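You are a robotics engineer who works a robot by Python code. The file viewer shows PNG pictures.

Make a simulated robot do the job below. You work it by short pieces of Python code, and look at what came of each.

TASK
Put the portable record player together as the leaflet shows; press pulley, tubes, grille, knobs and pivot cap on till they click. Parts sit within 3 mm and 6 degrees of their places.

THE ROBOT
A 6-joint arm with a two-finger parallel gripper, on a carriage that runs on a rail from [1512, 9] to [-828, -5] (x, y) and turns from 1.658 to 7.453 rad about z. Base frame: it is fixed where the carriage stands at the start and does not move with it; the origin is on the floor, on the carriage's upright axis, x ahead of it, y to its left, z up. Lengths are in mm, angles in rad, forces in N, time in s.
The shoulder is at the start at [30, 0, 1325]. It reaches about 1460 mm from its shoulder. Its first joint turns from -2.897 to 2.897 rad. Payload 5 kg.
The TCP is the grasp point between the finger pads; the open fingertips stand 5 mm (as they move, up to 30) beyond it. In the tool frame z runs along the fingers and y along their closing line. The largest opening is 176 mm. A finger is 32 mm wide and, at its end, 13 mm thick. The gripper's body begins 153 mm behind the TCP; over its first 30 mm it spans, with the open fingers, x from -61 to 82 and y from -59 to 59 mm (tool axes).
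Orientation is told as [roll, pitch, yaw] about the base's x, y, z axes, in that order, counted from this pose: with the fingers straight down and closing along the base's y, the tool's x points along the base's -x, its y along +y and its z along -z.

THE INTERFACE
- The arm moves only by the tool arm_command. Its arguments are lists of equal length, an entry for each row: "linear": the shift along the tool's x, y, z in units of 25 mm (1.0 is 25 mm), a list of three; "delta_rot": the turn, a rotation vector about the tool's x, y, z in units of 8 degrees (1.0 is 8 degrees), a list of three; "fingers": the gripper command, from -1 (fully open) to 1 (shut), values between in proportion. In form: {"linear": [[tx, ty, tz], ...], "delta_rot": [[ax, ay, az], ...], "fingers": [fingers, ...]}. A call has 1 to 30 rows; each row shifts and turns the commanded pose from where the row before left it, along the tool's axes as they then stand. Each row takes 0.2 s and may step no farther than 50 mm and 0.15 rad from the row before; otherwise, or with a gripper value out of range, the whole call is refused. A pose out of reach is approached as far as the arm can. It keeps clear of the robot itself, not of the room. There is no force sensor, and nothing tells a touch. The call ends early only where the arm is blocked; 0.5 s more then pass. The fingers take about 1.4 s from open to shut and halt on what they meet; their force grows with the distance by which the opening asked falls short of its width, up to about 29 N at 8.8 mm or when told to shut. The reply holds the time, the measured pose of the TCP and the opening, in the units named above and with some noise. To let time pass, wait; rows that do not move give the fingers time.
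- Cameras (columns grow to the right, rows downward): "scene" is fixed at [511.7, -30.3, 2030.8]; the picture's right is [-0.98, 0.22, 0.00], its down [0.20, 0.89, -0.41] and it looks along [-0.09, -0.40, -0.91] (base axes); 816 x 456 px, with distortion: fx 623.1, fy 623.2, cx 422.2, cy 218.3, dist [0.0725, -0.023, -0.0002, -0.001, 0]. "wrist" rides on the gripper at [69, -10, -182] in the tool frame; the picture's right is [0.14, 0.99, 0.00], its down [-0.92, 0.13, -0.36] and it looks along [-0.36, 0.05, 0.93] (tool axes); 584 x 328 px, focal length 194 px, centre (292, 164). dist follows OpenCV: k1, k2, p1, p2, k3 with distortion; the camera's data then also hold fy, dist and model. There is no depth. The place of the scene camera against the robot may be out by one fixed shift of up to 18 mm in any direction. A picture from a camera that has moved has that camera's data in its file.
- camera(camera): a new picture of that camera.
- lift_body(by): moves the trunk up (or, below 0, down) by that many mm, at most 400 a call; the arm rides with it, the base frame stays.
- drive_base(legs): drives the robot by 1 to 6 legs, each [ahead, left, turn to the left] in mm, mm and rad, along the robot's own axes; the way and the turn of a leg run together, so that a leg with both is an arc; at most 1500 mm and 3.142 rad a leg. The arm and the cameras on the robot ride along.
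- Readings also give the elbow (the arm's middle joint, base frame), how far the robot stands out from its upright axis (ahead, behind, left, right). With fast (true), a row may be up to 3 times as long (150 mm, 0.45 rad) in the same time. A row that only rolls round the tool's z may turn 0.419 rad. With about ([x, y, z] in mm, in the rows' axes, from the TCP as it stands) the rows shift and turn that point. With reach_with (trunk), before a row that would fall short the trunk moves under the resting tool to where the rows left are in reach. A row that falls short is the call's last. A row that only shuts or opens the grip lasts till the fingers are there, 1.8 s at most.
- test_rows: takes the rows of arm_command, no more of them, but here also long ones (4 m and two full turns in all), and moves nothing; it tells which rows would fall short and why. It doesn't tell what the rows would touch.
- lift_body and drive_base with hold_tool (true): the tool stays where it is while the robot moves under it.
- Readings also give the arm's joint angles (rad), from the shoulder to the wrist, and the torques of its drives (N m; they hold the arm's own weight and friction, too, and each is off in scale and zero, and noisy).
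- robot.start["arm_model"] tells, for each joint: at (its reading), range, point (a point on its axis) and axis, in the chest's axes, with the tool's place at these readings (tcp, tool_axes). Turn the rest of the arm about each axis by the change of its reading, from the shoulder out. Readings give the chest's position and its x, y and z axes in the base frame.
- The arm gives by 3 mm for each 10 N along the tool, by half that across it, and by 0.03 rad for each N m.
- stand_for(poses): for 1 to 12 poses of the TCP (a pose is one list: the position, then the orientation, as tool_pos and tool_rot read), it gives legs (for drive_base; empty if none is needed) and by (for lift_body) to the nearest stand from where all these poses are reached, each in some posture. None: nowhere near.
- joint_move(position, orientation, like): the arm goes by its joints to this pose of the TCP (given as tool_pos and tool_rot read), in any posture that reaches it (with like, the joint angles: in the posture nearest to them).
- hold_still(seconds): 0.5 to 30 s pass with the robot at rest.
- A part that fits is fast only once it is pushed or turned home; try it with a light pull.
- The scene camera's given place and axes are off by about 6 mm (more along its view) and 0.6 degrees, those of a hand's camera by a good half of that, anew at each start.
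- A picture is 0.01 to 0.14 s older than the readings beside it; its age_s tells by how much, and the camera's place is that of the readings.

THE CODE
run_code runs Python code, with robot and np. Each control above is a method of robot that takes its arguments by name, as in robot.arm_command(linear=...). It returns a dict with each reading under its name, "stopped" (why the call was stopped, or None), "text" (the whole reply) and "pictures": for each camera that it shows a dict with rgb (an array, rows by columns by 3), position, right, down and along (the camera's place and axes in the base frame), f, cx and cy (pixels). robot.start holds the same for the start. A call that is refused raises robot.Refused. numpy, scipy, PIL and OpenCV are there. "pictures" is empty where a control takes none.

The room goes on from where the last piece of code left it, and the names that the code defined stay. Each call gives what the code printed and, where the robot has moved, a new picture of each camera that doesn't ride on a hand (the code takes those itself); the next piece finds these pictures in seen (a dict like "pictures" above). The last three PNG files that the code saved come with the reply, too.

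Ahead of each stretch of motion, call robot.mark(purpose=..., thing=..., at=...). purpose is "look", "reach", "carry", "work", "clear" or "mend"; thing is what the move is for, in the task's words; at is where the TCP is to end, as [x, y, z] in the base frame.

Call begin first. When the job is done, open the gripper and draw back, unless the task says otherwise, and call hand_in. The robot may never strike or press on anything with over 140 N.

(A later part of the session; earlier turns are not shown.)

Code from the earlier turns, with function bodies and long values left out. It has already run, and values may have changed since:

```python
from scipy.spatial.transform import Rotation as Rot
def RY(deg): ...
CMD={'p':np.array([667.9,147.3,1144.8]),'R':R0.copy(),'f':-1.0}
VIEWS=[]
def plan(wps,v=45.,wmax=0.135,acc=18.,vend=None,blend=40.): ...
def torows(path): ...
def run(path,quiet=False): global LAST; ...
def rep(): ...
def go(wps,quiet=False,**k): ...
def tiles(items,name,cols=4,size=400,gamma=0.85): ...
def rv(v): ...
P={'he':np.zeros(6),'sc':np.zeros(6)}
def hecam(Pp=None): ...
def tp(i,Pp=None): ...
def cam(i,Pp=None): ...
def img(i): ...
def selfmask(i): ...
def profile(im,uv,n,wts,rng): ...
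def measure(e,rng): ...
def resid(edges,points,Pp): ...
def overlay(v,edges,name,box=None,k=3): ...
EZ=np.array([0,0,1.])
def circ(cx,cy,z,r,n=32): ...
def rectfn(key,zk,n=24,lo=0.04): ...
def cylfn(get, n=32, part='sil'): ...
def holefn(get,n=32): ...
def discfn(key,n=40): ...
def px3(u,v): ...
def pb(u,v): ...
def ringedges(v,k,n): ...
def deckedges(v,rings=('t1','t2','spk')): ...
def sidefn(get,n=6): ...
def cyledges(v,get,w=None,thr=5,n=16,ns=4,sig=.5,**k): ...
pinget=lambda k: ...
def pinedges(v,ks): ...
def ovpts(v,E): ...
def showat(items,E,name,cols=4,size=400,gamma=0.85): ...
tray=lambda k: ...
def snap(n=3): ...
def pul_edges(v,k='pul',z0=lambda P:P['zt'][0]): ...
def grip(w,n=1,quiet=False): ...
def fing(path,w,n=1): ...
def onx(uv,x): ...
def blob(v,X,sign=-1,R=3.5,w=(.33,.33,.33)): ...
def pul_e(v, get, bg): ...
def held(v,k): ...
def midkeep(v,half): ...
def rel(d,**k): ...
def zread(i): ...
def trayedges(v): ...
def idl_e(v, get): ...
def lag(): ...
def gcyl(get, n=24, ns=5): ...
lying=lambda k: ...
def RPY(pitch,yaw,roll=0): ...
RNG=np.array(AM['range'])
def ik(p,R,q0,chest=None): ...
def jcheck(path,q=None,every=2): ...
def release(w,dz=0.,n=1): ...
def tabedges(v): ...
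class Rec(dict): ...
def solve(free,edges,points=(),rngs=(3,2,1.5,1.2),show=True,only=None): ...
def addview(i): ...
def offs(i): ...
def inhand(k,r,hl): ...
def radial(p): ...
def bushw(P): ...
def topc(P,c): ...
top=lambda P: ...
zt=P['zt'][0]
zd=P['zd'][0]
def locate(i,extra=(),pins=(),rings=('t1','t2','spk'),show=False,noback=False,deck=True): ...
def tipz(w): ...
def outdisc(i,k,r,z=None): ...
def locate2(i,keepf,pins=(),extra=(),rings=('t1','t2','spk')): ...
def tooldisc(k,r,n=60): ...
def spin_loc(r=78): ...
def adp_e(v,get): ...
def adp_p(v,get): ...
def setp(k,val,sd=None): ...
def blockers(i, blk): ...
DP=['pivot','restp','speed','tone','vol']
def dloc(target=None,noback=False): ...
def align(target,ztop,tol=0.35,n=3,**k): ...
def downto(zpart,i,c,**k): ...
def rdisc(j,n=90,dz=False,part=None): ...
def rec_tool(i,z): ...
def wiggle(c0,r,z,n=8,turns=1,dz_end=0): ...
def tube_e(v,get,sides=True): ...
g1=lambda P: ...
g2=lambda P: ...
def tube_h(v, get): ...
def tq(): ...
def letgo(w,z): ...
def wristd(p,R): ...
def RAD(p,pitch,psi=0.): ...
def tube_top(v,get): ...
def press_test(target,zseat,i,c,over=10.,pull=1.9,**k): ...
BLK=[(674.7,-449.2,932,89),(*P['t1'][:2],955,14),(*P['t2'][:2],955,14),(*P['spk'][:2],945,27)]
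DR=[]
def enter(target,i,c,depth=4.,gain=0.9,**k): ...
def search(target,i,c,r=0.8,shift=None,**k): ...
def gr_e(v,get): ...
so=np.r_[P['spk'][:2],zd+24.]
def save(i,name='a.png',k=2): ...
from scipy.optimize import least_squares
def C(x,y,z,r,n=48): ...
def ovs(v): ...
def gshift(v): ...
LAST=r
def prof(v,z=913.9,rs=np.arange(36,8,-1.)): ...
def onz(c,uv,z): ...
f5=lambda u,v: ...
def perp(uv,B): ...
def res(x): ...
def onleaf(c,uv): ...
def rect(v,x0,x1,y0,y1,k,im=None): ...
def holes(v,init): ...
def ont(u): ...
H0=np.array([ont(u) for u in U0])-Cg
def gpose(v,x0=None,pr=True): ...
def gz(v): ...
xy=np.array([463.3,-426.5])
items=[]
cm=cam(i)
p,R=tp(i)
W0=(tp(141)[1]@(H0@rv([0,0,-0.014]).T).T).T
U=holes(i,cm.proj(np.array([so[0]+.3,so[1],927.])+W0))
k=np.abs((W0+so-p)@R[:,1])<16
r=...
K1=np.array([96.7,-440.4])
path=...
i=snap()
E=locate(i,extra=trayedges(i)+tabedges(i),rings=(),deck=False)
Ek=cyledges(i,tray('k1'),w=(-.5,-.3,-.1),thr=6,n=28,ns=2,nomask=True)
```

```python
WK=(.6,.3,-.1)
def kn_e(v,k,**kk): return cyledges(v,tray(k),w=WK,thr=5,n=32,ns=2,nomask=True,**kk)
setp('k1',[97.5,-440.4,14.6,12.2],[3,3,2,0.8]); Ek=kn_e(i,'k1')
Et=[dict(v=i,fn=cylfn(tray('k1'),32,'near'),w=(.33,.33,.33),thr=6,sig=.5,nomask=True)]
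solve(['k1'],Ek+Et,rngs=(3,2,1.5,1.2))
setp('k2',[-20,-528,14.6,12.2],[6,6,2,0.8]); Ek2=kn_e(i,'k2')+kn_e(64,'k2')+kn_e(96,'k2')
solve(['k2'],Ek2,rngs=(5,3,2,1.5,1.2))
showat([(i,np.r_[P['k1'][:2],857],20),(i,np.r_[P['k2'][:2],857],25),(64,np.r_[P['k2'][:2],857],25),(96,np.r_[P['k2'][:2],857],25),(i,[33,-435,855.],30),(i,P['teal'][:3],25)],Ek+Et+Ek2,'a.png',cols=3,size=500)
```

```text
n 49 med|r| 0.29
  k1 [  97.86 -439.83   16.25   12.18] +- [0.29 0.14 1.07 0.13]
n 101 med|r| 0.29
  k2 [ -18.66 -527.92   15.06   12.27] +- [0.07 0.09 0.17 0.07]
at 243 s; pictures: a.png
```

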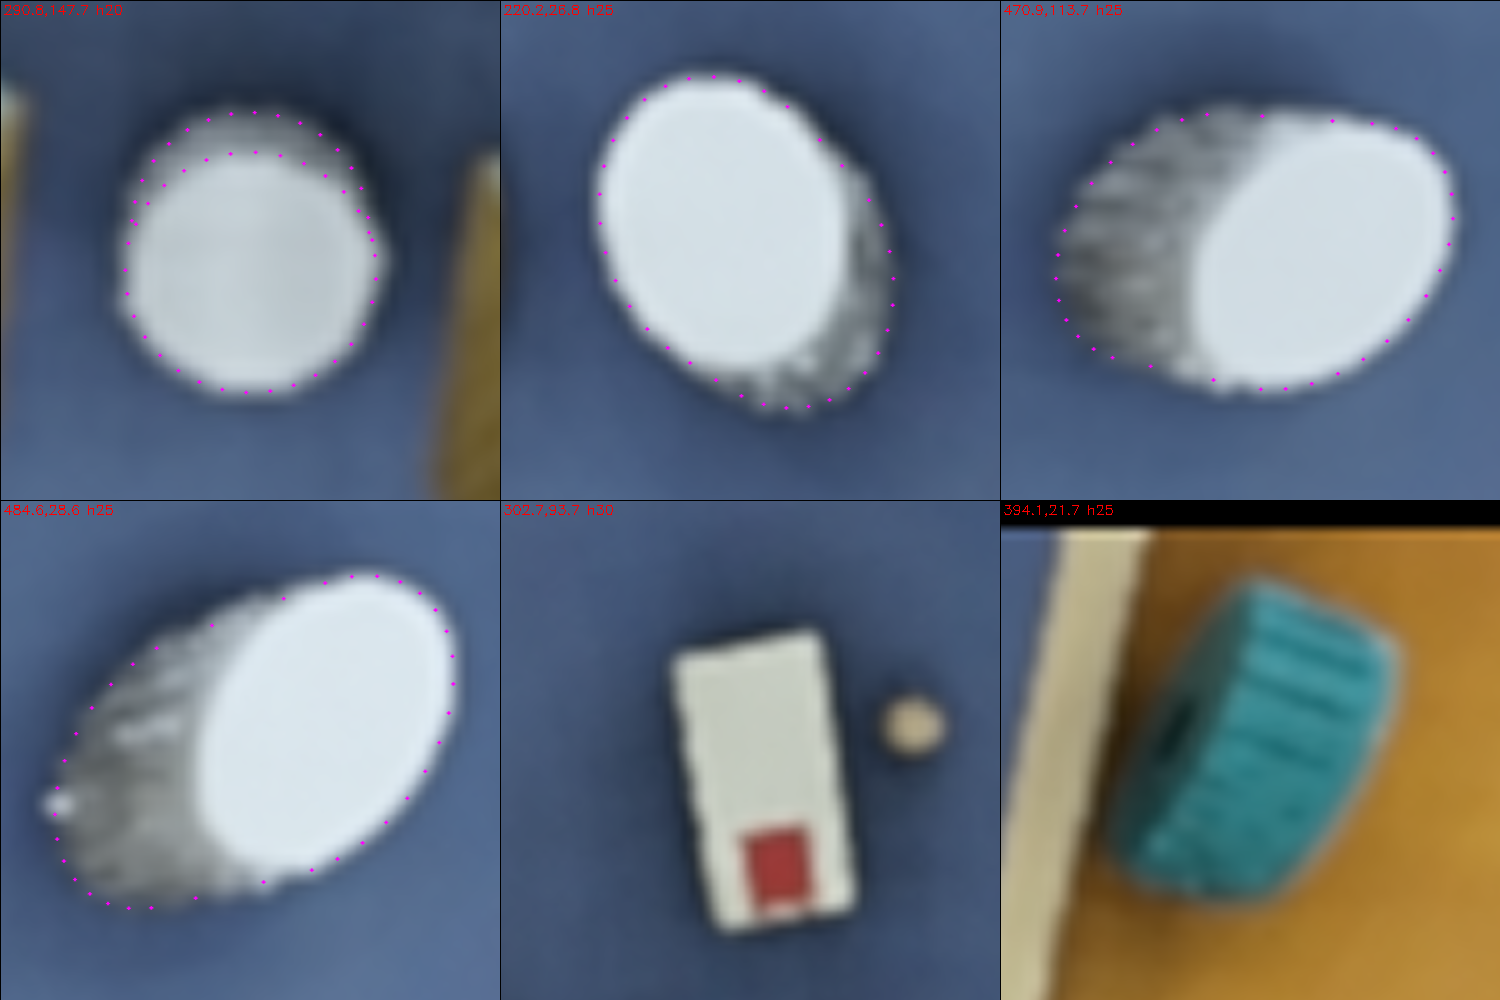

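```python
setp('k1',[*P['k1'][:2],15.0,12.2],[3,3,0.05,0.2]); solve(['k1'],Ek+Et,rngs=(1.5,1.2))
tgt=P['k1'][:2]-offs(i)[:2]*0.7
path=plan([(np.r_[tgt,884.6],RY(0),42)],v=8,acc=5,vend=3); path=fing(path,8,1); run(path)
i=snap(); E=locate(i,extra=trayedges(i)+tabedges(i),rings=(),deck=False)
setp('w',P['k1'][:2],[3,3])
def kn_h(v): 
    get=lambda P:(P['w'][0],P['w'][1],zt,zt+15.,12.2); kp=midkeep(v,9.5)
    return [dict(v=v,fn=cylfn(get,48),w=WK,thr=5,sig=.5,nomask=True,keep=kp),dict(v=v,fn=cylfn(get,48,'near'),w=(.33,.33,.33),thr=6,sig=.5,nomask=True,keep=kp)]
Eh=kn_h(i); solve(['w'],Eh,rngs=(2,1.5,1.2)); p,R=tp(i); hh=R.T@(np.r_[P['w'],zt]-p); print('in hand',hh); setp('h',[hh[0],-0.1,hh[2]])
showat([(i,np.r_[P['w'],857],22)],Eh,'a.png',cols=1,size=500)
```

```text
n 49 med|r| 0.35
  k1 [  98.15 -439.77   15.     12.27] +- [0.14 0.13 0.05 0.09]
t 245.2 pos [97.6, -440.0, 883.9] err [ 0.1 -1.  -0.7] rerr mrad [ 0.  2. -2.] w 24.8 tq [2.73, -53.71, 6.14, 0.17, 0.42, 0.08, 0.52]
view 148 cam in tool [  68.44  -11.34 -182.46]
tool [  98.05 -440.33  884.18] -cmd [ 0.6  -1.35 -0.42] tilt mrad [-0.3  0.9 -1. ] n 33
n 39 med|r| 0.65
  w [  97.94 -440.43] +- [0.13 0.23]
in hand [ 0.07 -0.09 35.23]
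at 245 s; pictures: scene, a.png
```

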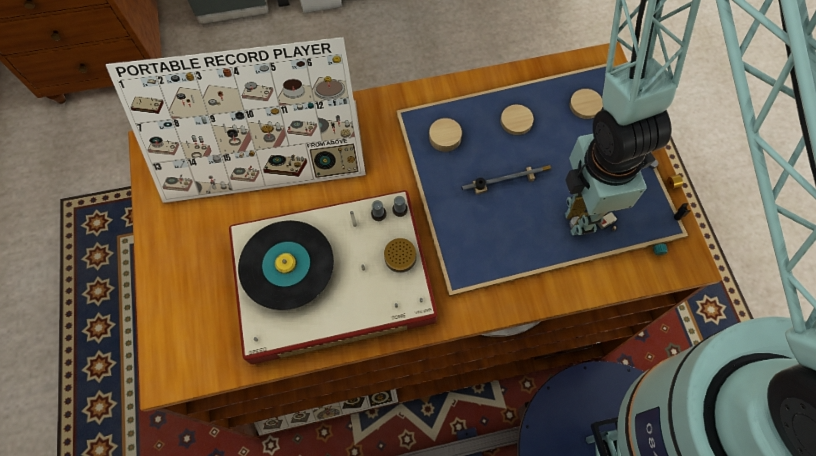

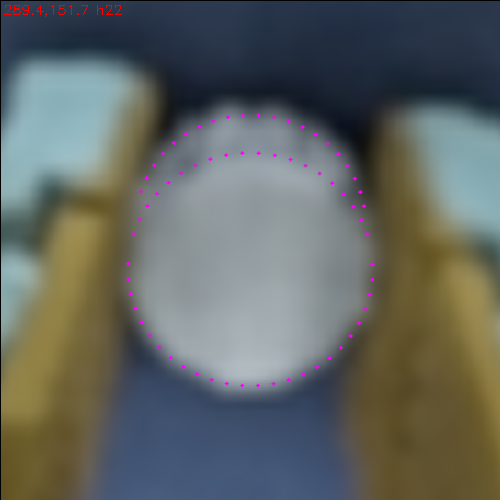

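```python
def seenin(X,vs):
    out=[]
    for v in vs:
        cm=cam(v); u=cm.proj(X)
        if 15<u[0]<570 and 10<u[1]<215 and np.linalg.norm(cm.pos-X)<450 and 'v%d'%v in P: out.append(v)
    return out
items=[];EE=[]
for k in ('tone','vol'):
    X=np.r_[P[k][:2],zd+5]; vs=[v for v in seenin(X,list(range(2,147))) if cam(v).pos[0]>300]; print(k,vs)
    vs2=[v for v in vs if v in (5,7,10,17,23,26,33,39,51,57,70,76,79,80,83,87,93,98,104,109,117,124,137,146)]
    Ep=sum([pinedges(v,[k]) for v in vs2],[]); old=P[k].copy(); setp(k,[*old[:2],11,2.7],[1.5,1.5,2,0.4]); solve([k],Ep,rngs=(2,1.5,1.2)); EE+=Ep
    items+=[(v,X,10) for v in vs2[:: max(1,len(vs2)//5)][:5]]
showat(items,EE,'a.png',cols=5,size=300)
```

```text
tone [6, 7, 13, 23, 74, 75, 76, 77, 78, 79, 80, 81, 82, 83, 87, 88, 89, 90, 93, 94, 95, 98, 99, 100, 101, 102, 103, 104, 105, 106, 107, 108, 109, 110, 111, 112, 113, 114, 115, 116, 117, 118, 119, 120, 121, 122, 123, 124, 125, 126, 127, 128, 129, 130, 131, 132, 133, 134, 135, 136, 137, 138, 139, 140, 141, 142, 143, 144, 145, 146]
n 145 med|r| 0.2
  tone [ 490.91 -334.46   10.83    2.62] +- [0.09 0.13 0.3  0.07]
vol [74, 75, 76, 77, 78, 79, 80, 81, 82, 83, 87, 88, 89, 90, 93, 94, 95, 98, 99, 100, 101, 102, 103, 104, 105, 106, 107, 108, 109, 110, 111, 112, 113, 114, 115, 116, 117, 118, 119, 120, 121, 122, 123, 124, 125, 126, 127, 128, 129, 130, 131, 132, 133, 134, 135, 136, 137, 138, 139, 140, 141, 142, 143, 144, 145, 146]
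n 234 med|r| 0.23
  vol [ 443.78 -334.81   10.92    2.71] +- [0.06 0.1  0.27 0.05]
at 245 s; pictures: a.png
```

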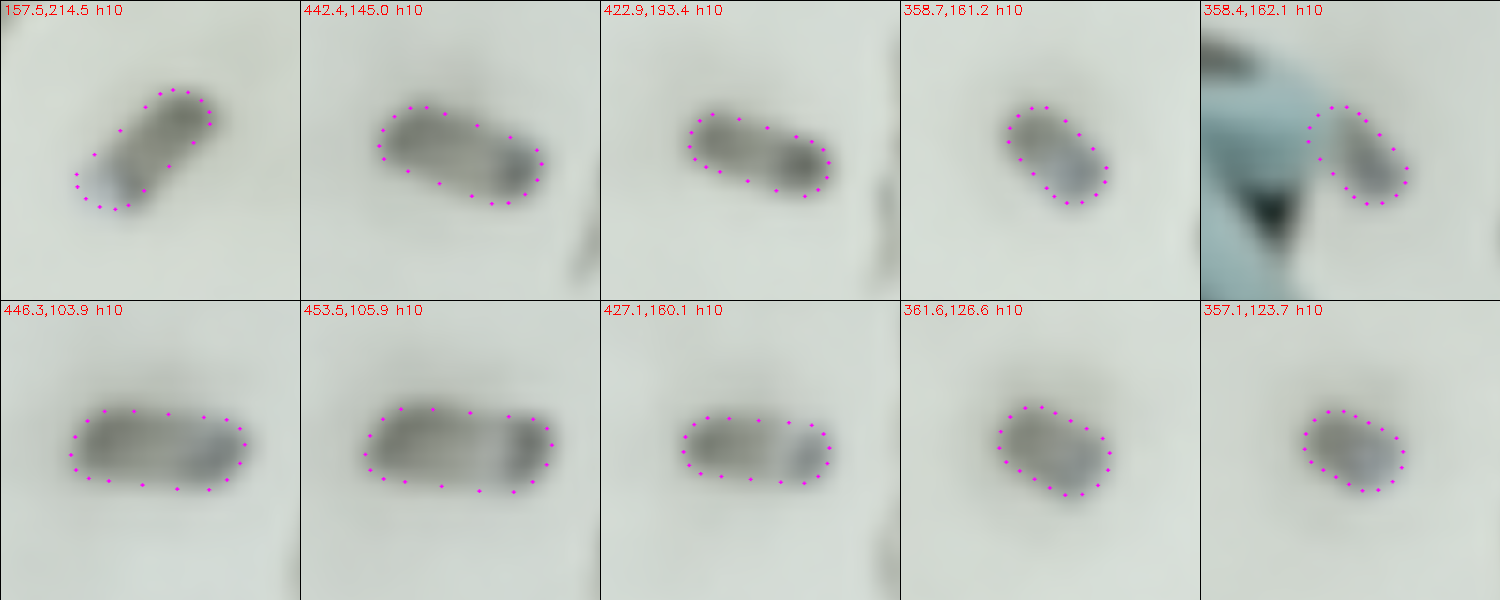

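```python
DP[:]=['pivot','restp','speed','vol']; BLK[3]=(464.1,-427.2,928,31)
so=np.r_[P['tone'][:2],zd+11]
robot.mark(purpose='carry',thing='knob',at=[490.9,-334.5,936.0])
zh=so[2]+2.8+P['h'][2]+0.8; xy=so[:2]-[0.7,-0.6]
path=plan([(np.r_[CMD['p'][:2]+[4,-2],925.],),(np.r_[330,-375,978.],),(np.r_[xy-[6,0],972.],),(np.r_[xy,zh],)],v=45,acc=14,vend=3)
print(min(wristd(p,R) for p,R,f in path),robot.test_rows(**torows(path))['text']); run(path)
i,c=dloc(so); overlay(i,VIEWS[i]['E'],'a.png',k=2)
```

```text
445.6030543843713 every row is in reach
t 248.5 pos [491.9, -336.2, 949.9] err [ 1.7 -2.3 -0.1] rerr mrad [2. 0. 0.] w 24.8 tq [1.11, -55.91, 7.9, -7.9, -0.01, 0.2, 1.0]
view 149 cam in tool [  70.3   -10.23 -182.72]
  tool [ 491.32 -335.44  950.73] lag [ 1.11 -1.58  0.68] tilt [ 1.2  0.7 -3. ] n 79 part [ 491.22 -335.5   915.5 ] ('off', array([ 0.32, -1.04]))
at 248 s; pictures: scene, a.png
```

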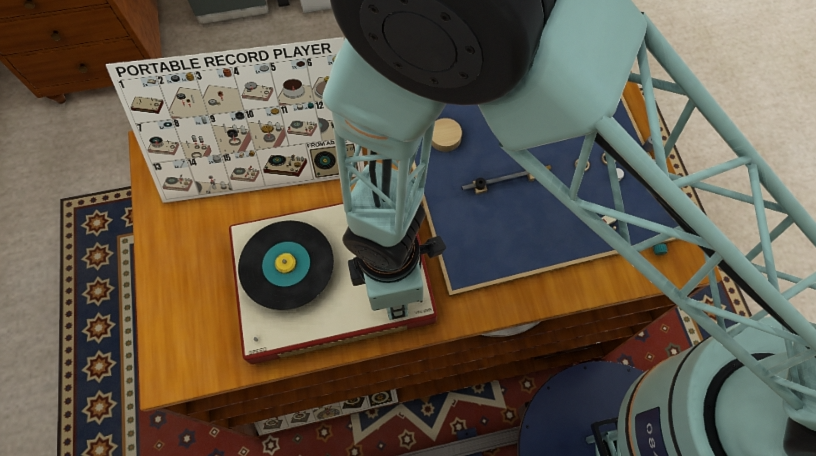

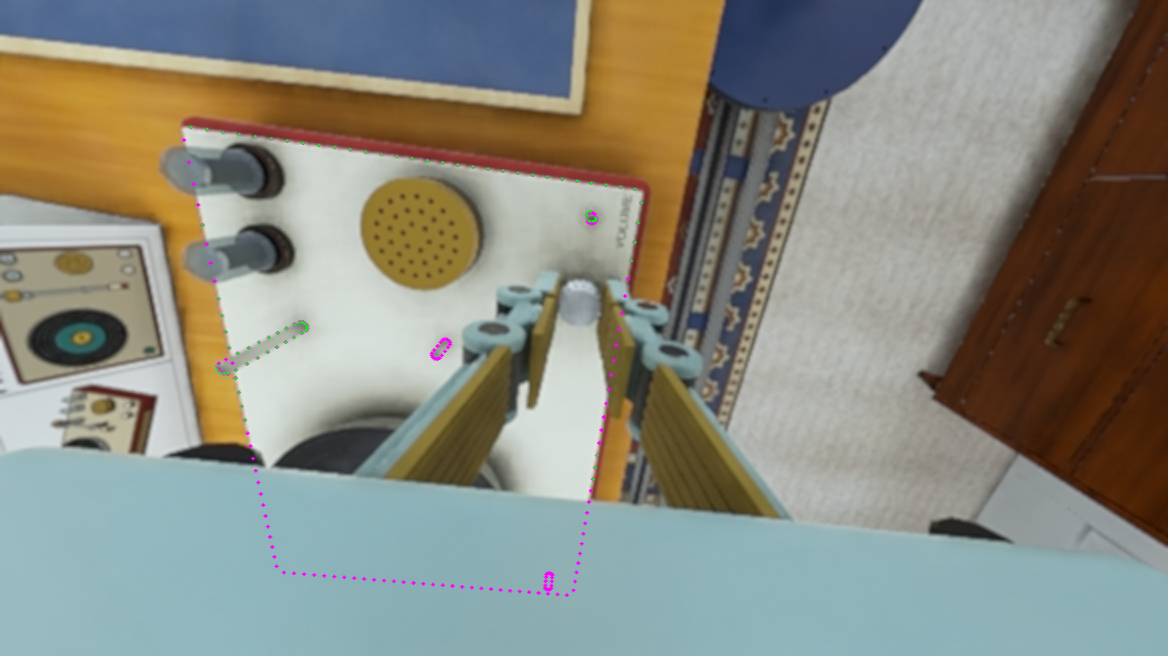

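```python
robot.mark(purpose='work',thing='knob',at=[490.9,-334.5,936.0])
i,c,ok=enter(so,i,c,depth=4.5); print(ok,LAST['joint angles'])
```

```text
view 150 cam in tool [  67.34  -10.73 -181.87]
  tool [ 491.41 -334.49  941.58] lag [ 1.49 -1.56  0.31] tilt [ 0.2  2.2 -3.6] n 76 part [ 491.26 -334.58  906.35] ('off', array([ 0.35, -0.12]))
   tq [2.37, -56.66, 7.3, -6.6, 0.58, -0.04, 0.64]
True [0.628, 0.806, 0.0, 2.281, -0.01, 0.058, -0.616]
at 250 s; pictures: scene
```

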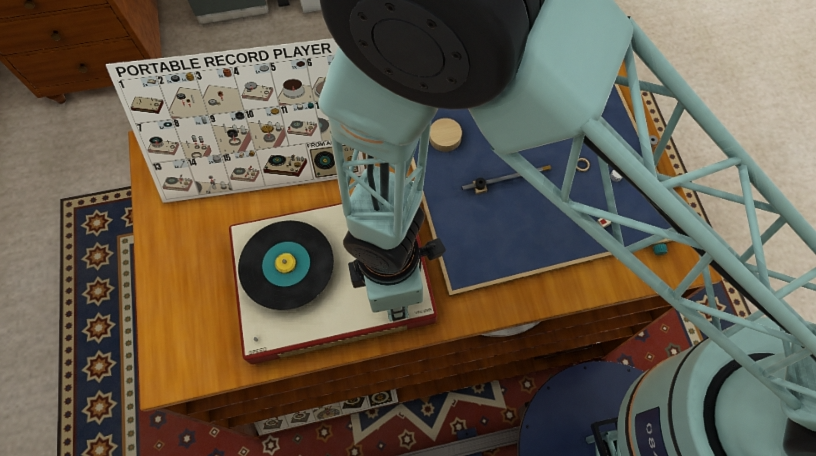

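```python
xy=CMD['p'][:2]+[-0.2,0.1]
def knz(v):
    p,R=tp(v); b=p+R@P['h']; setp('w3',b,[2,2,3]); get=lambda P:(P['w3'][0],P['w3'][1],P['w3'][2],P['w3'][2]+15.,12.4); kp=midkeep(v,9.5)
    return blob(v,cam(v).proj(b+[0,0,15]),1,9)
for z in (935.8,932.5,926.5):
    go([(np.r_[xy,z],)],v=3,acc=3,vend=2.5,quiet=True); i,c=dloc(so); tq(); print(LAST['tool_pos'],LAST['width'])
tiles([(img(v),hecam(P).proj(np.array([0,0,22.])),18) for v in (150,i-2,i-1,i)],'a.png',cols=4,size=380)
```

```text
view 151 cam in tool [  68.64  -10.37 -182.28]
  tool [ 491.   -334.27  936.45] lag [ 1.27 -1.45  0.65] tilt [ 1.2  1.8 -3.3] n 79 part [ 490.86 -334.33  901.23] ('off', array([-0.05,  0.13]))
   tq [2.82, -58.91, 6.61, -7.39, 0.56, 0.19, 0.34]
[490.8, -334.6, 936.8] 24.8
view 152 cam in tool [  68.97   -9.23 -183.08]
  tool [ 490.86 -334.61  935.65] lag [ 1.13 -1.79  3.15] tilt [ 1.2  2.1 -2.3] n 79 part [ 490.71 -334.67  900.43] ('off', array([-0.2 , -0.21]))
   tq [0.36, -50.13, 6.68, -4.71, 0.28, 0.17, 0.8]
[491.5, -335.1, 935.4] 24.8
view 153 cam in tool [  69.72  -10.23 -182.88]
  tool [ 490.9  -334.56  933.58] lag [ 1.18 -1.73  7.08] tilt [-1.9 -0.7 -0. ] n 81 part [ 490.86 -334.72  898.35] ('off', array([-0.05, -0.26]))
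   tq [1.3, -43.31, 8.05, -5.13, 0.39, 0.0, 0.72]
[491.6, -334.4, 933.9] 24.3
at 252 s; pictures: scene, a.png
```

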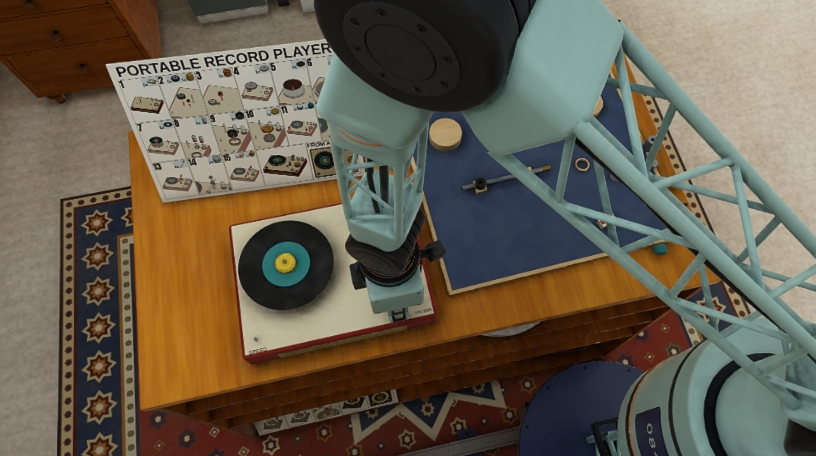

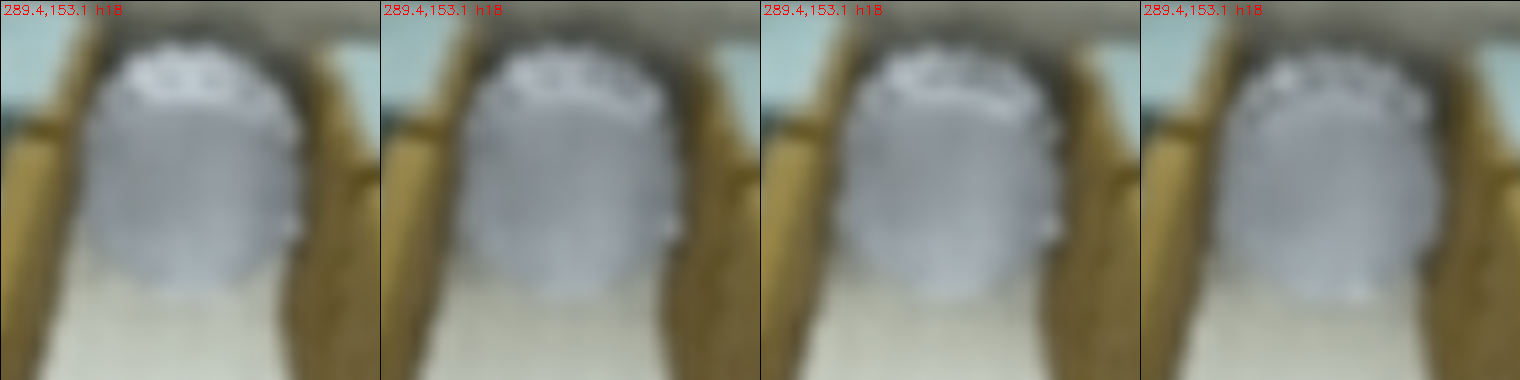

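```python
setp('ring2',[-22,-577,6,15],[6,6,4,3]); Er=sum([cyledges(v,tray('ring2'),w=(.7,.2,-.6),thr=6,n=32,ns=2,nomask=True) for v in (147,148,96,64)],[])
solve(['ring2'],Er,rngs=(5,3,2,1.5,1.2))
showat([(v,np.r_[P['ring2'][:2],852],30) for v in (147,148,96,64)],Er,'a.png',cols=4,size=380)
```

```text
n 106 med|r| 0.38
  ring2 [ -17.01 -571.03    6.06   15.06] +- [0.07 0.08 0.18 0.07]
at 252 s; pictures: a.png
```

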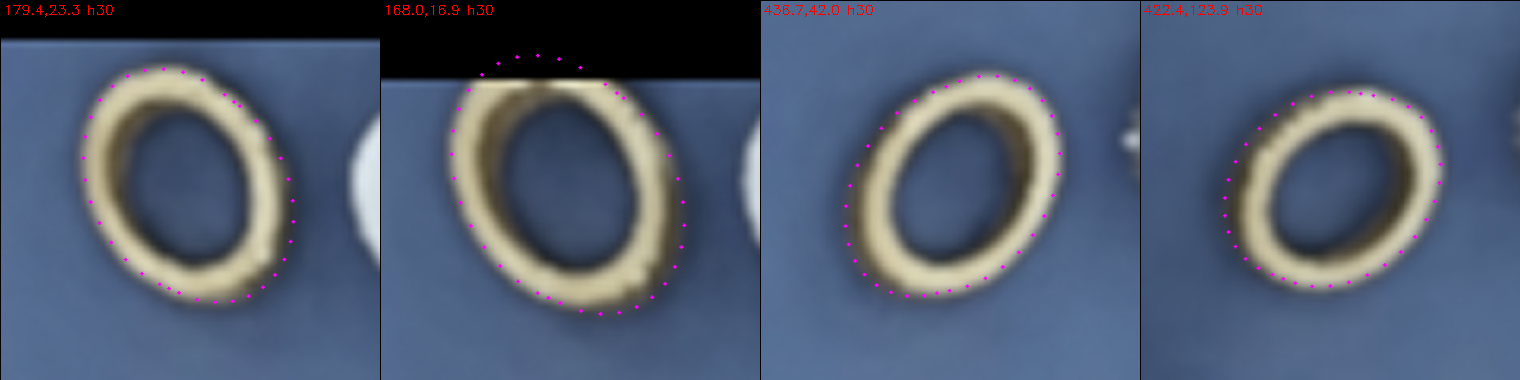

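```python
robot.mark(purpose='clear',thing='knob',at=[490.9,-334.5,965.0])
letgo(38,933.4)
K2=P['k2'][:2].copy()
robot.mark(purpose='reach',thing='knob',at=[float(K2[0]),float(K2[1]),884.0])
path=plan([(np.r_[CMD['p'][:2],965.],RY(0),38),(np.r_[380,-385,978.],RY(-12),38),(np.r_[K2+[25,8],935.],RY(-70),40),(np.r_[K2+[-0.7,0.8],903.],RY(-70),40)],v=48,acc=16,vend=5,blend=30)
print(min(wristd(p,R) for p,R,f in path),robot.test_rows(**torows(path))['text']); run(path)
i=snap(); E=locate(i,extra=trayedges(i)+tabedges(i),rings=(),deck=False)
setp('k2',[*K2,15.0,12.25],[3,3,0.05,0.2]); Ek=kn_e(i,'k2')+[dict(v=i,fn=cylfn(tray('k2'),32,'near'),w=(.33,.33,.33),thr=6,sig=.5,nomask=True)]
solve(['k2'],Ek,rngs=(3,2,1.5,1.2)); overlay(i,E+Ek,'a.png',k=3)
```

```text
483.7346138968822 every row is in reach
t 256.4 pos [-17.5, -527.7, 901.3] err [ 1.9 -0.6 -1.7] rerr mrad [ 7. -5. -5.] w 39.6 tq [2.65, -57.22, 6.74, -3.89, 0.02, 0.19, 0.76]
view 154 cam in tool [  67.52   -8.55 -182.33]
tool [ -18.29 -526.79  901.52] -cmd [ 1.07  0.33 -1.48] tilt mrad [ 5.7 -2.7 -3.6] n 92
n 45 med|r| 0.34
  k2 [ -19.37 -527.78   15.     12.34] +- [0.15 0.15 0.05 0.09]
at 256 s; pictures: scene, a.png
```

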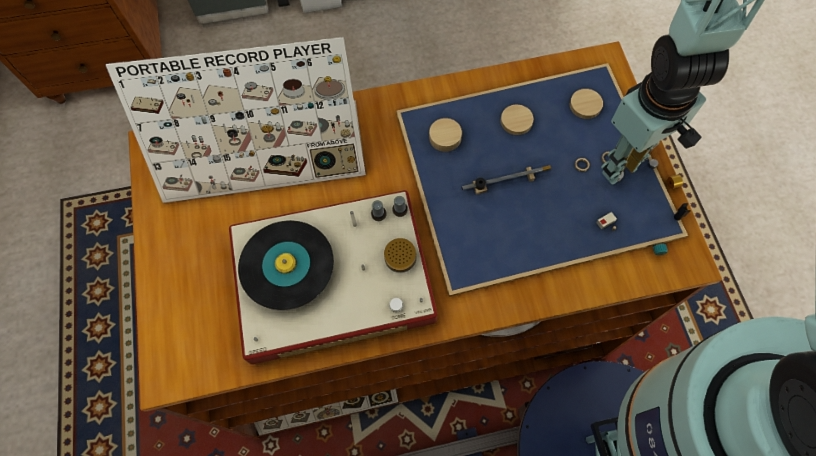

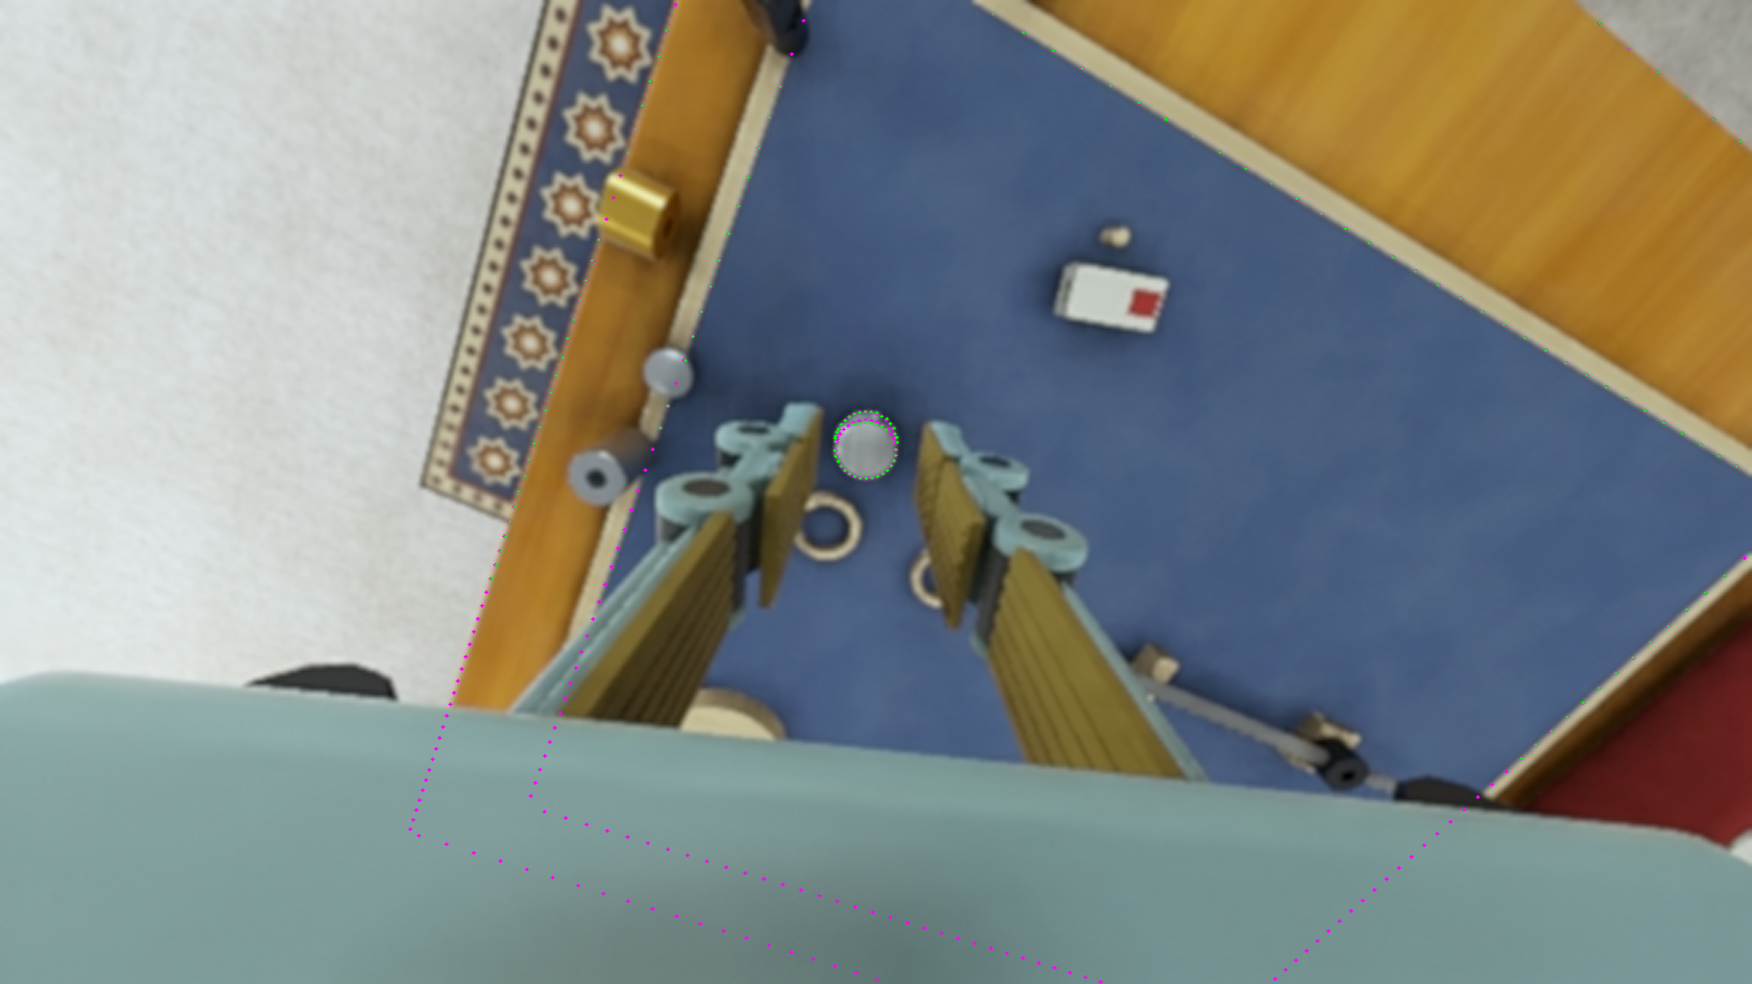

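```python
tgt=P['k2'][:2]-offs(i)[:2]*0.7
path=plan([(np.r_[tgt,885.],RY(-70),40)],v=8,acc=5,vend=3); path=fing(path,8,1); run(path)
i=snap(); E=locate(i,extra=trayedges(i)+tabedges(i),rings=(),deck=False)
setp('w',P['k2'][:2],[3,3])
Eh=kn_h(i); solve(['w'],Eh,rngs=(2,1.5,1.2)); p,R=tp(i); hh=R.T@(np.r_[P['w'],zt]-p); print('in hand',hh); setp('h',[hh[0],-0.1,hh[2]])
showat([(i,np.r_[P['w'],857],22)],Eh,'a.png',cols=1,size=500)
```

```text
t 258.2 pos [-20.5, -528.7, 884.8] err [-0.4 -0.7 -0.2] rerr mrad [ 6. -3. -5.] w 24.6 tq [3.26, -57.03, 6.43, -4.34, 0.52, 0.19, 0.42]
view 155 cam in tool [  65.57   -9.4  -182.62]
tool [ -19.6  -528.92  884.85] -cmd [ 0.52 -0.9  -0.15] tilt mrad [ 6.  -1.8 -3.8] n 79
n 31 med|r| 0.23
  w [ -20.12 -527.73] +- [0.23 0.15]
in hand [ 1.11 -0.23 35.9 ]
at 258 s; pictures: scene, a.png
```

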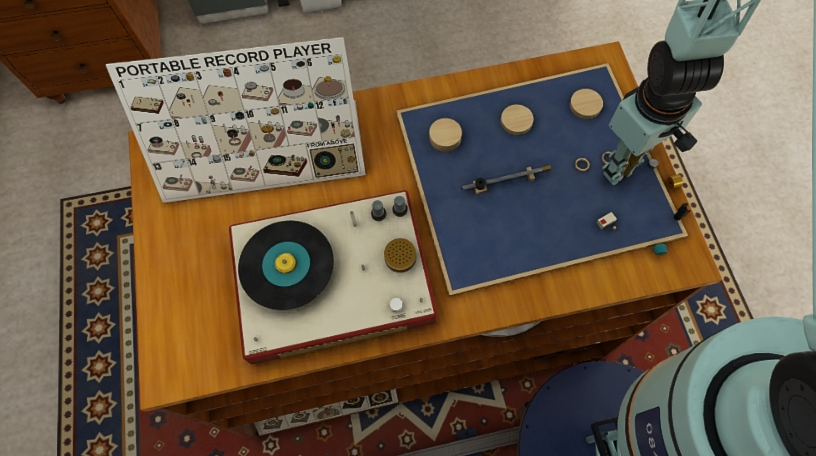

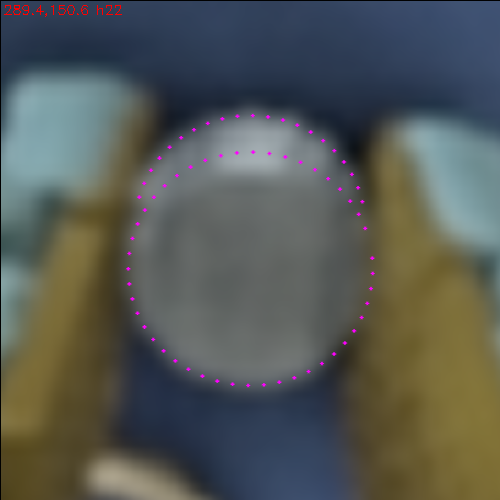

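```python
DP[:]=['pivot','restp','speed']; BLK.append((490.9,-334.5,916,13))
so=np.r_[P['vol'][:2],zd+11]
robot.mark(purpose='carry',thing='knob',at=[443.8,-334.8,936.0])
zh=so[2]+2.5+P['h'][2]; xy=so[:2]-[1.1,-1.5]-(RY(0)@P['h'])[:2]
path=plan([(np.r_[CMD['p'][:2]+[4,2],925.],RY(-68)),(np.r_[310,-395,976.],RY(-10)),(np.r_[xy-[8,3],970.],RY(0)),(np.r_[xy,zh],RY(0))],v=46,acc=14,vend=3)
print(min(wristd(p,R) for p,R,f in path),robot.test_rows(**torows(path))['text']); run(path)
i,c=dloc(so); overlay(i,VIEWS[i]['E'],'a.png',k=2); print(LAST['joint angles'])
```

```text
473.45216837132386 every row is in reach
t 261.7 pos [444.6, -334.8, 948.0] err [ 0.8 -1.6 -1.6] rerr mrad [ 1.  4. -1.] w 24.6 tq [4.43, -53.89, 6.8, -6.17, 0.5, 0.54, 0.59]
view 156 cam in tool [  68.02  -11.68 -182.74]
  tool [ 445.08 -334.04  947.46] lag [ 1.29 -0.83 -2.16] tilt [ 3.   3.5 -2. ] n 55 part [ 443.85 -334.03  911.56] ('off', array([0.06, 0.78]))
[0.679, 0.787, 0.0, 2.36, 0.017, -0.002, -0.696]
at 262 s; pictures: scene, a.png
```

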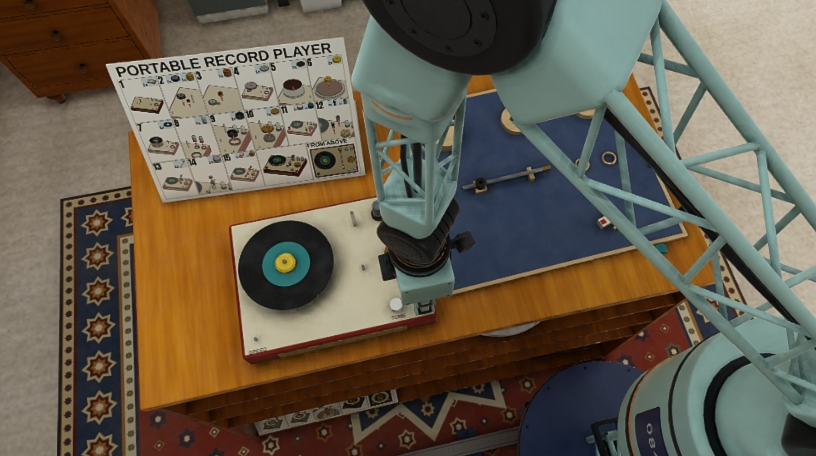

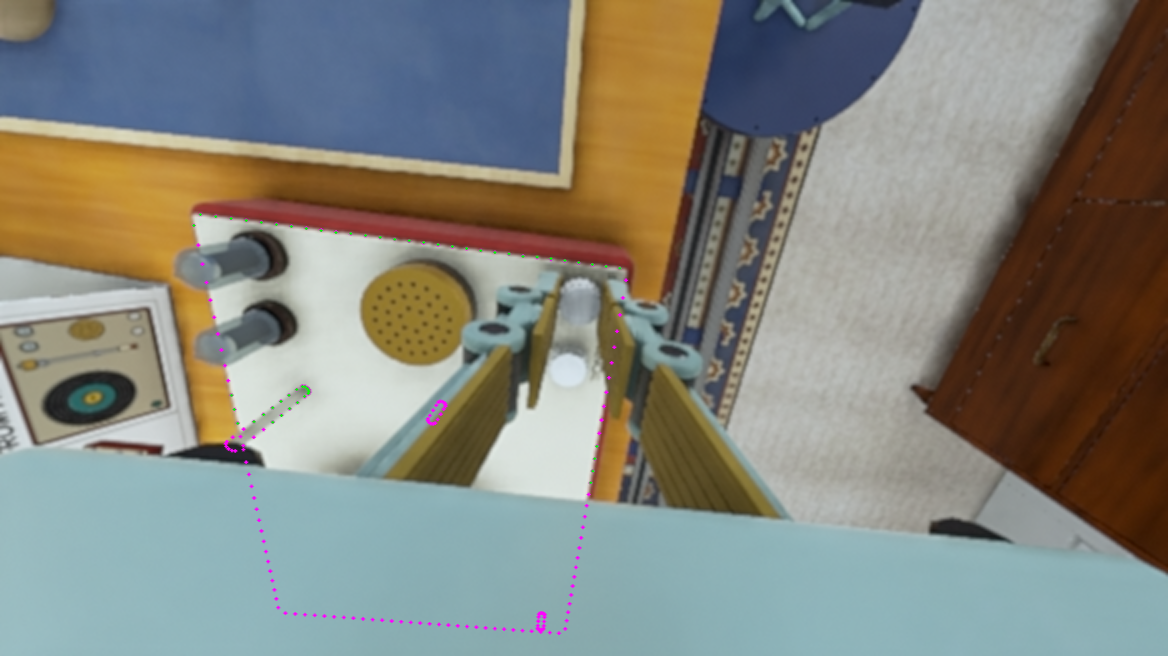

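```python
setp('grw',[464.45,-427.15,926.9,0.],[1,1,0.3,20])
GHf=lambda P,k=slice(None):P['grw'][:3]+W0[k]@rv([0,0,P['grw'][3]/1000]).T
def ghpts(v,sig=0.8,use=None):
    cm=cam(v); X=GHf(P); u=cm.proj(X); m=selfmask(v); k=[]
    for n in range(len(X)):
        a,b=np.round(u[n]).astype(int)
        if 5<a<578 and 5<b<322 and m[b,a]==0 and ((X[n]-cm.pos)@cm.R[:,2])>20: k.append(n)
    if len(k)<6: return []
    sc_=np.linalg.norm(cm.proj(X[0]+[0,1,0])-u[0]); U=np.array([blob(v,u[n],-1,2.2) for n in k]); d=U-u[k]; md=np.median(d,0); g=np.linalg.norm(d-md,axis=1)<0.45
    if g.sum()<6 or np.linalg.norm(md)>2.5: return []
    k=np.array(k)[g]; return [(v,lambda P,k=k:GHf(P,k),U[g],sig)]
pts=ghpts(146)+ghpts(149)+ghpts(150)+ghpts(153); print([len(p[2]) for p in pts])
solve(['grw'],[],pts,rngs=(1.5,))
def dloc(target=None,noback=False,i=None,extra=None):
    if i is None: i=snap()
    E=deckedges(i,DR)+pinedges(i,DP); kf=blockers(i,BLK)
    for e in E: e['keep']=kf
    if noback: E[0]['keep']=lambda uv,X:kf(uv,X)&(X[:,1]>-560)
    if extra: E+=extra(i)
    solve(['v%d'%i],E,rngs=(2.5,1.5),show=False); pts=ghpts(i); solve(['v%d'%i],E,pts,rngs=(1.2,),show=False); VIEWS[i]['E']=E
    p,R=tp(i); c=p+R@P['h'][:3]
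    print('  tool',p,'lag',offs(i),'tilt',np.round(Rot.from_matrix(R@VIEWS[i]['cmd']['R'].T).as_rotvec()*1000,1),'n',sum(len(e['m'][0]) for e in E if e['m'] is not None),[len(q[2]) for q in pts],'part',c,'' if target is None else ('off',c[:2]-target[:2]))
    return i,c
i,c=dloc(so,i=156)
```

```text
[33, 36, 36, 36]
n 282 med|r| 0.11
  grw [ 464.06 -427.3   927.06    0.77] +- [0.09 0.11 0.24 4.1 ]
  tool [ 445.05 -333.96  947.28] lag [ 1.25 -0.75 -2.34] tilt [ 2.6  3.1 -2.1] n 55 [22] part [ 443.83 -333.97  911.38] ('off', array([0.04, 0.84]))
at 262 s; pictures: none, as the robot has not moved
```

```python
robot.mark(purpose='work',thing='knob',at=[443.8,-334.8,936.0])
a=CMD['p'].copy(); d=(so[:2]-c[:2])
go([(a+[*d,0.3],),(a+[*d,-4.5],)],v=2,acc=2,vend=2,blend=0.3,quiet=True); i,c=dloc(so); tq()
```

```text
view 157 cam in tool [  68.52  -11.32 -183.76]
  tool [ 445.47 -335.31  943.67] lag [ 1.72 -1.26 -1.45] tilt [ 3.7  3.7 -2.5] n 52 [22] part [ 444.23 -335.28  907.77] ('off', array([ 0.45, -0.47]))
   tq [3.13, -55.33, 6.33, -6.42, 0.43, -0.08, 0.55]
at 263 s; pictures: scene
```

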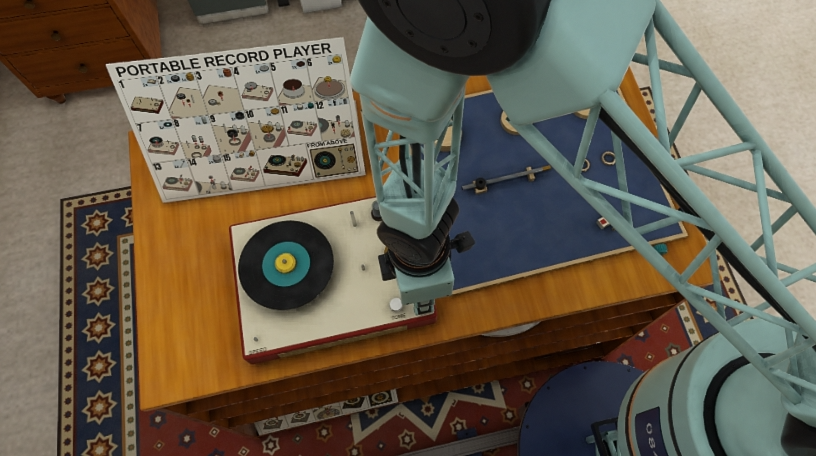

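```python
xy=CMD['p'][:2]+[-0.3,0.3]
go([(np.r_[xy,930.],)],v=3,acc=3,vend=2,quiet=True); i,c=dloc(so); tq(); print(LAST['tool_pos'],LAST['width'],LAST['joint angles'])
tiles([(img(v),hecam(P).proj(np.array([0,0,22.])),18) for v in (155,156,157,i)],'a.png',cols=4,size=380)
```

```text
view 158 cam in tool [  69.64   -8.5  -182.01]
  tool [ 444.93 -335.17  936.17] lag [ 1.48 -1.41  6.17] tilt [ 3.4  0.5 -3.2] n 51 [23] part [ 443.8  -335.14  900.27] ('off', array([ 0.02, -0.33]))
   tq [1.73, -40.48, 7.61, -5.06, 0.35, 0.21, 0.59]
[444.9, -336.3, 936.5] 24.6 [0.682, 0.81, 0.0, 2.358, -0.091, -0.023, -0.59]
at 264 s; pictures: scene, a.png
```

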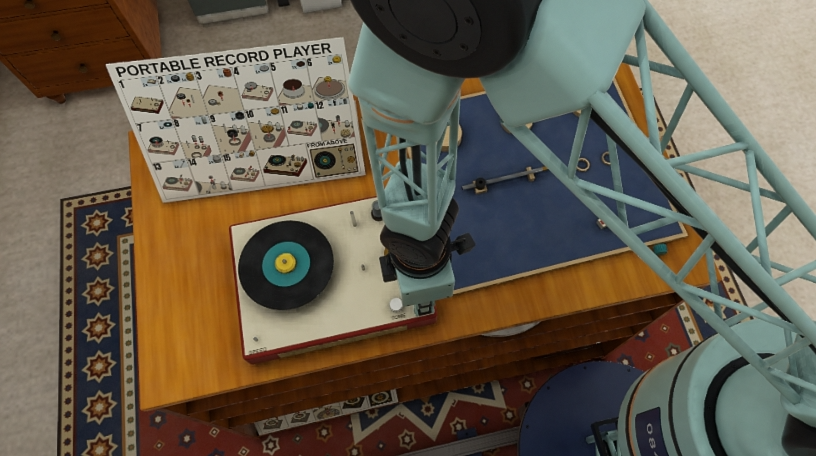

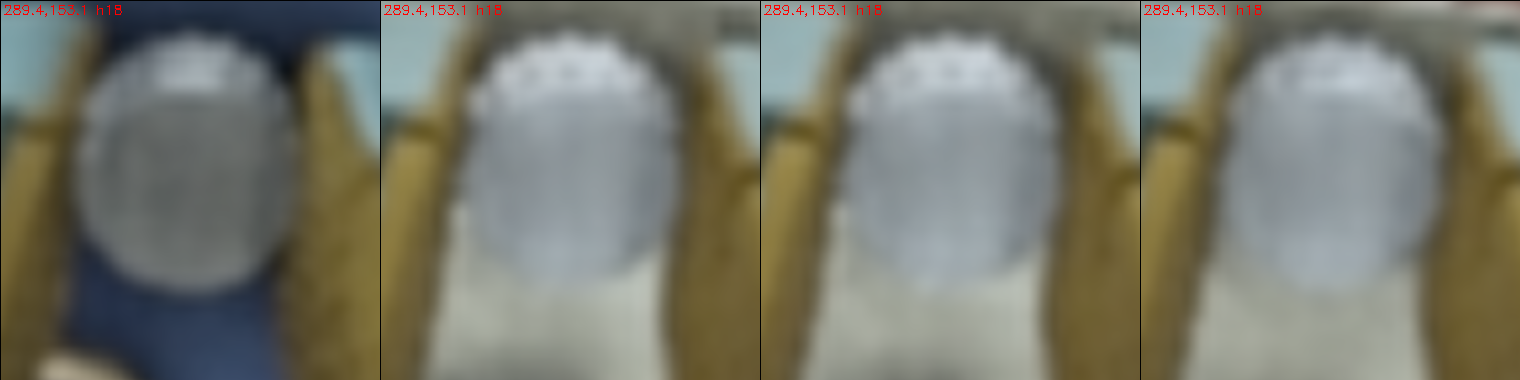

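```python
print(RNG)
setp('teal',P['teal'],[3,3,2,8,1,1.5]); WT=(-.8,.1,.6)
Et=[dict(v=v,fn=gcyl(lying('teal'),28,4),w=WT,thr=5,sig=.5) for v in (25,86,31,29,147,85)]
solve(['teal'],Et,rngs=(3,2,1.5,1.2))
showat([(v,P['teal'][:3],22) for v in (25,86,31,29,147,85)],Et,'a.png',cols=3,size=450)
```

```text
[[-2.86  2.86]
 [-1.47  2.06]
 [ 0.    0.  ]
 [ 0.03  2.57]
 [-2.86  2.86]
 [-2.01  2.01]
 [-3.    3.  ]]
n 155 med|r| 0.37
  teal [ -48.83 -352.15  851.05   81.9    12.28    7.45] +- [0.15 0.07 0.2  0.46 0.08 0.06]
at 264 s; pictures: a.png
```

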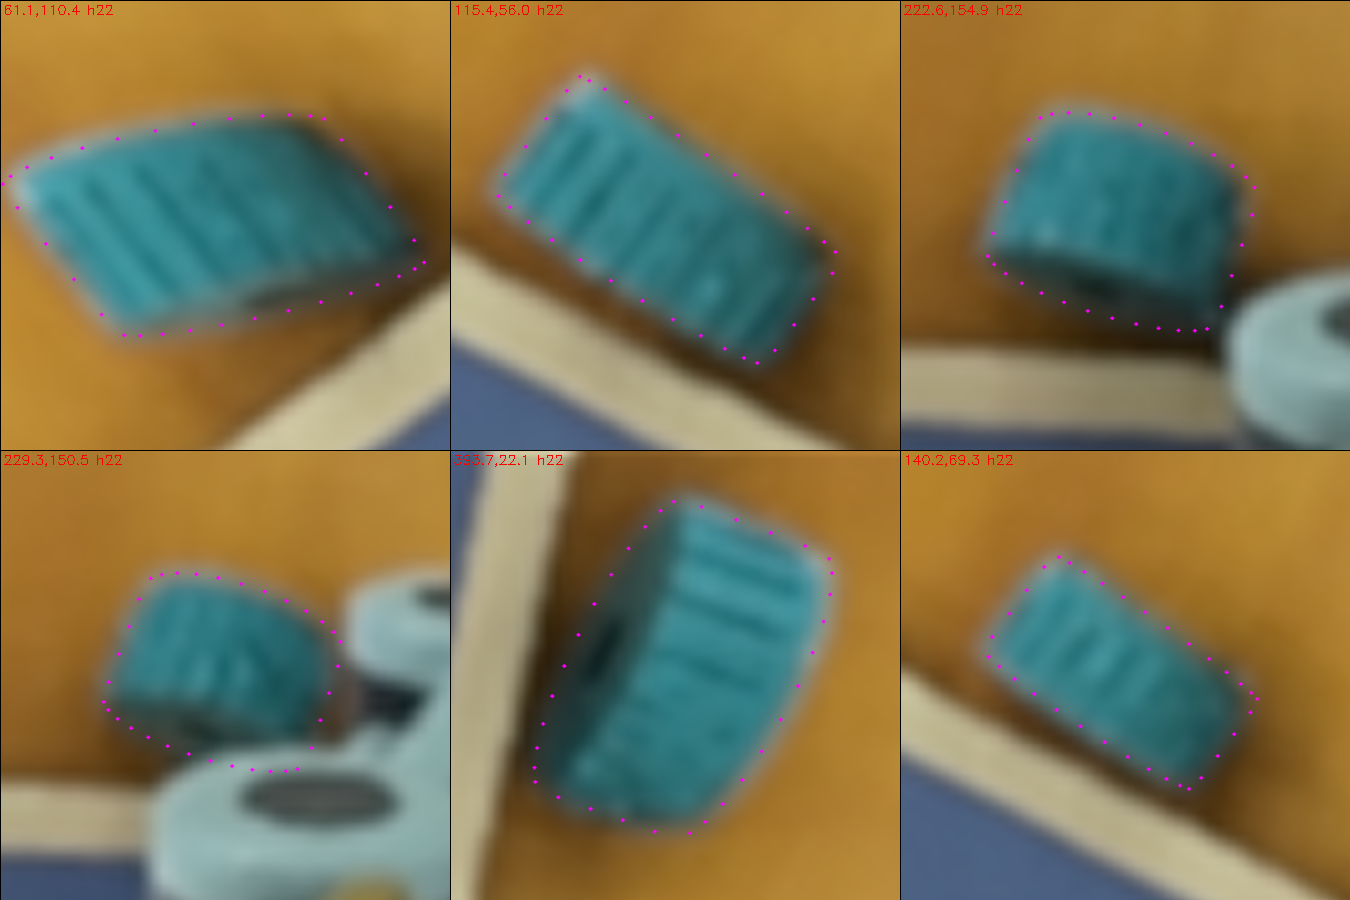

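```python
RX=lambda d:Rot.from_euler('x',d,degrees=True).as_matrix(); RZ=lambda d:Rot.from_euler('z',d,degrees=True).as_matrix()
def radial(p): c=LAST['chest position']; return np.degrees(np.arctan2(p[1]-c[1],p[0]-30-c[0]))
TH=20.
def tealgrasp(Ta=17.2,Tb=-4.7):
    az=P['teal'][3]; u=np.array([np.cos(az/57.296),np.sin(az/57.296),0]); R=RZ(az-90)@RX(-TH)@RY(-90)
    T=P['teal'][:3]+(Ta-7.5)*u+Tb*EZ; return T-30*R[:,2],R
pg,Rg=tealgrasp(); print(pg,Rg[:,2],Rg[:,0])
robot.mark(purpose='clear',thing='knob',at=[443.8,-334.8,955.0])
letgo(38,936.3)
a=CMD['p'].copy(); rd=radial(a)
path=plan([(np.r_[a[:2],954.],RY(0),38),(np.r_[a[0]-2,a[1]+2,968.],RAD(a,-7,-14-rd),38),(np.r_[436,-324,982.],Rg,40)],v=30,acc=12,vend=10,blend=5)
jcheck(path,every=1); print([round(wristd(p,R)) for p,R,f in path],robot.test_rows(**torows(path))['text'])
```

```text
[ -46.02 -332.38  874.54] [-0.05 -0.34 -0.94] [ 0.13  0.93 -0.34]
0 [ 443. -334.  946.] [ 0.68  0.79  2.36 -0.01 -0.01 -0.67] step 0.08  
1 [ 443. -333.  957.] [ 0.68  0.77  2.38 -0.06 -0.04 -0.57] step 0.10  
2 [ 442. -332.  963.] [ 0.68  0.76  2.43 -0.03 -0.13 -0.49] step 0.09  
3 [ 441. -332.  968.] [ 0.68  0.75  2.46  0.03 -0.2  -0.42] step 0.07  
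4 [ 441. -331.  970.] [ 0.66  0.75  2.48  0.12 -0.24 -0.37] step 0.09  
5 [ 440. -330.  971.] [ 0.64  0.75  2.49  0.2  -0.27 -0.3 ] step 0.08  
6 [ 440. -329.  972.] [ 0.63  0.75  2.51  0.28 -0.31 -0.23] step 0.08  
7 [ 439. -329.  973.] [ 0.61  0.75  2.52  0.35 -0.33 -0.16] step 0.08  
8 [ 439. -328.  975.] [ 0.59  0.75  2.52  0.43 -0.35 -0.08] step 0.08  
9 [ 438. -327.  976.] [ 0.56  0.75  2.52  0.51 -0.37 -0.01] step 0.08  
10 [ 438. -327.  977.] [ 0.54  0.75  2.52  0.6  -0.38  0.06] step 0.08  
11 [ 437. -326.  978.] [ 0.52  0.75  2.52  0.69 -0.39  0.12] step 0.09  
12 [ 437. -325.  979.] [ 0.5   0.75  2.51  0.78 -0.4   0.18] step 0.10  
13 [ 437. -325.  981.] [ 0.48  0.76  2.5   0.88 -0.4   0.22] step 0.10  
14 [ 436. -324.  982.] [ 0.47  0.76  2.5   0.96 -0.4   0.25] step 0.08  
15 [ 436. -324.  982.] [ 0.47  0.76  2.49  1.   -0.4   0.27] step 0.04  
[535, 525, 504, 487, 480, 473, 467, 463, 460, 459, 459, 461, 464, 468, 472, 474] every row is in reach
at 265 s; pictures: scene
```

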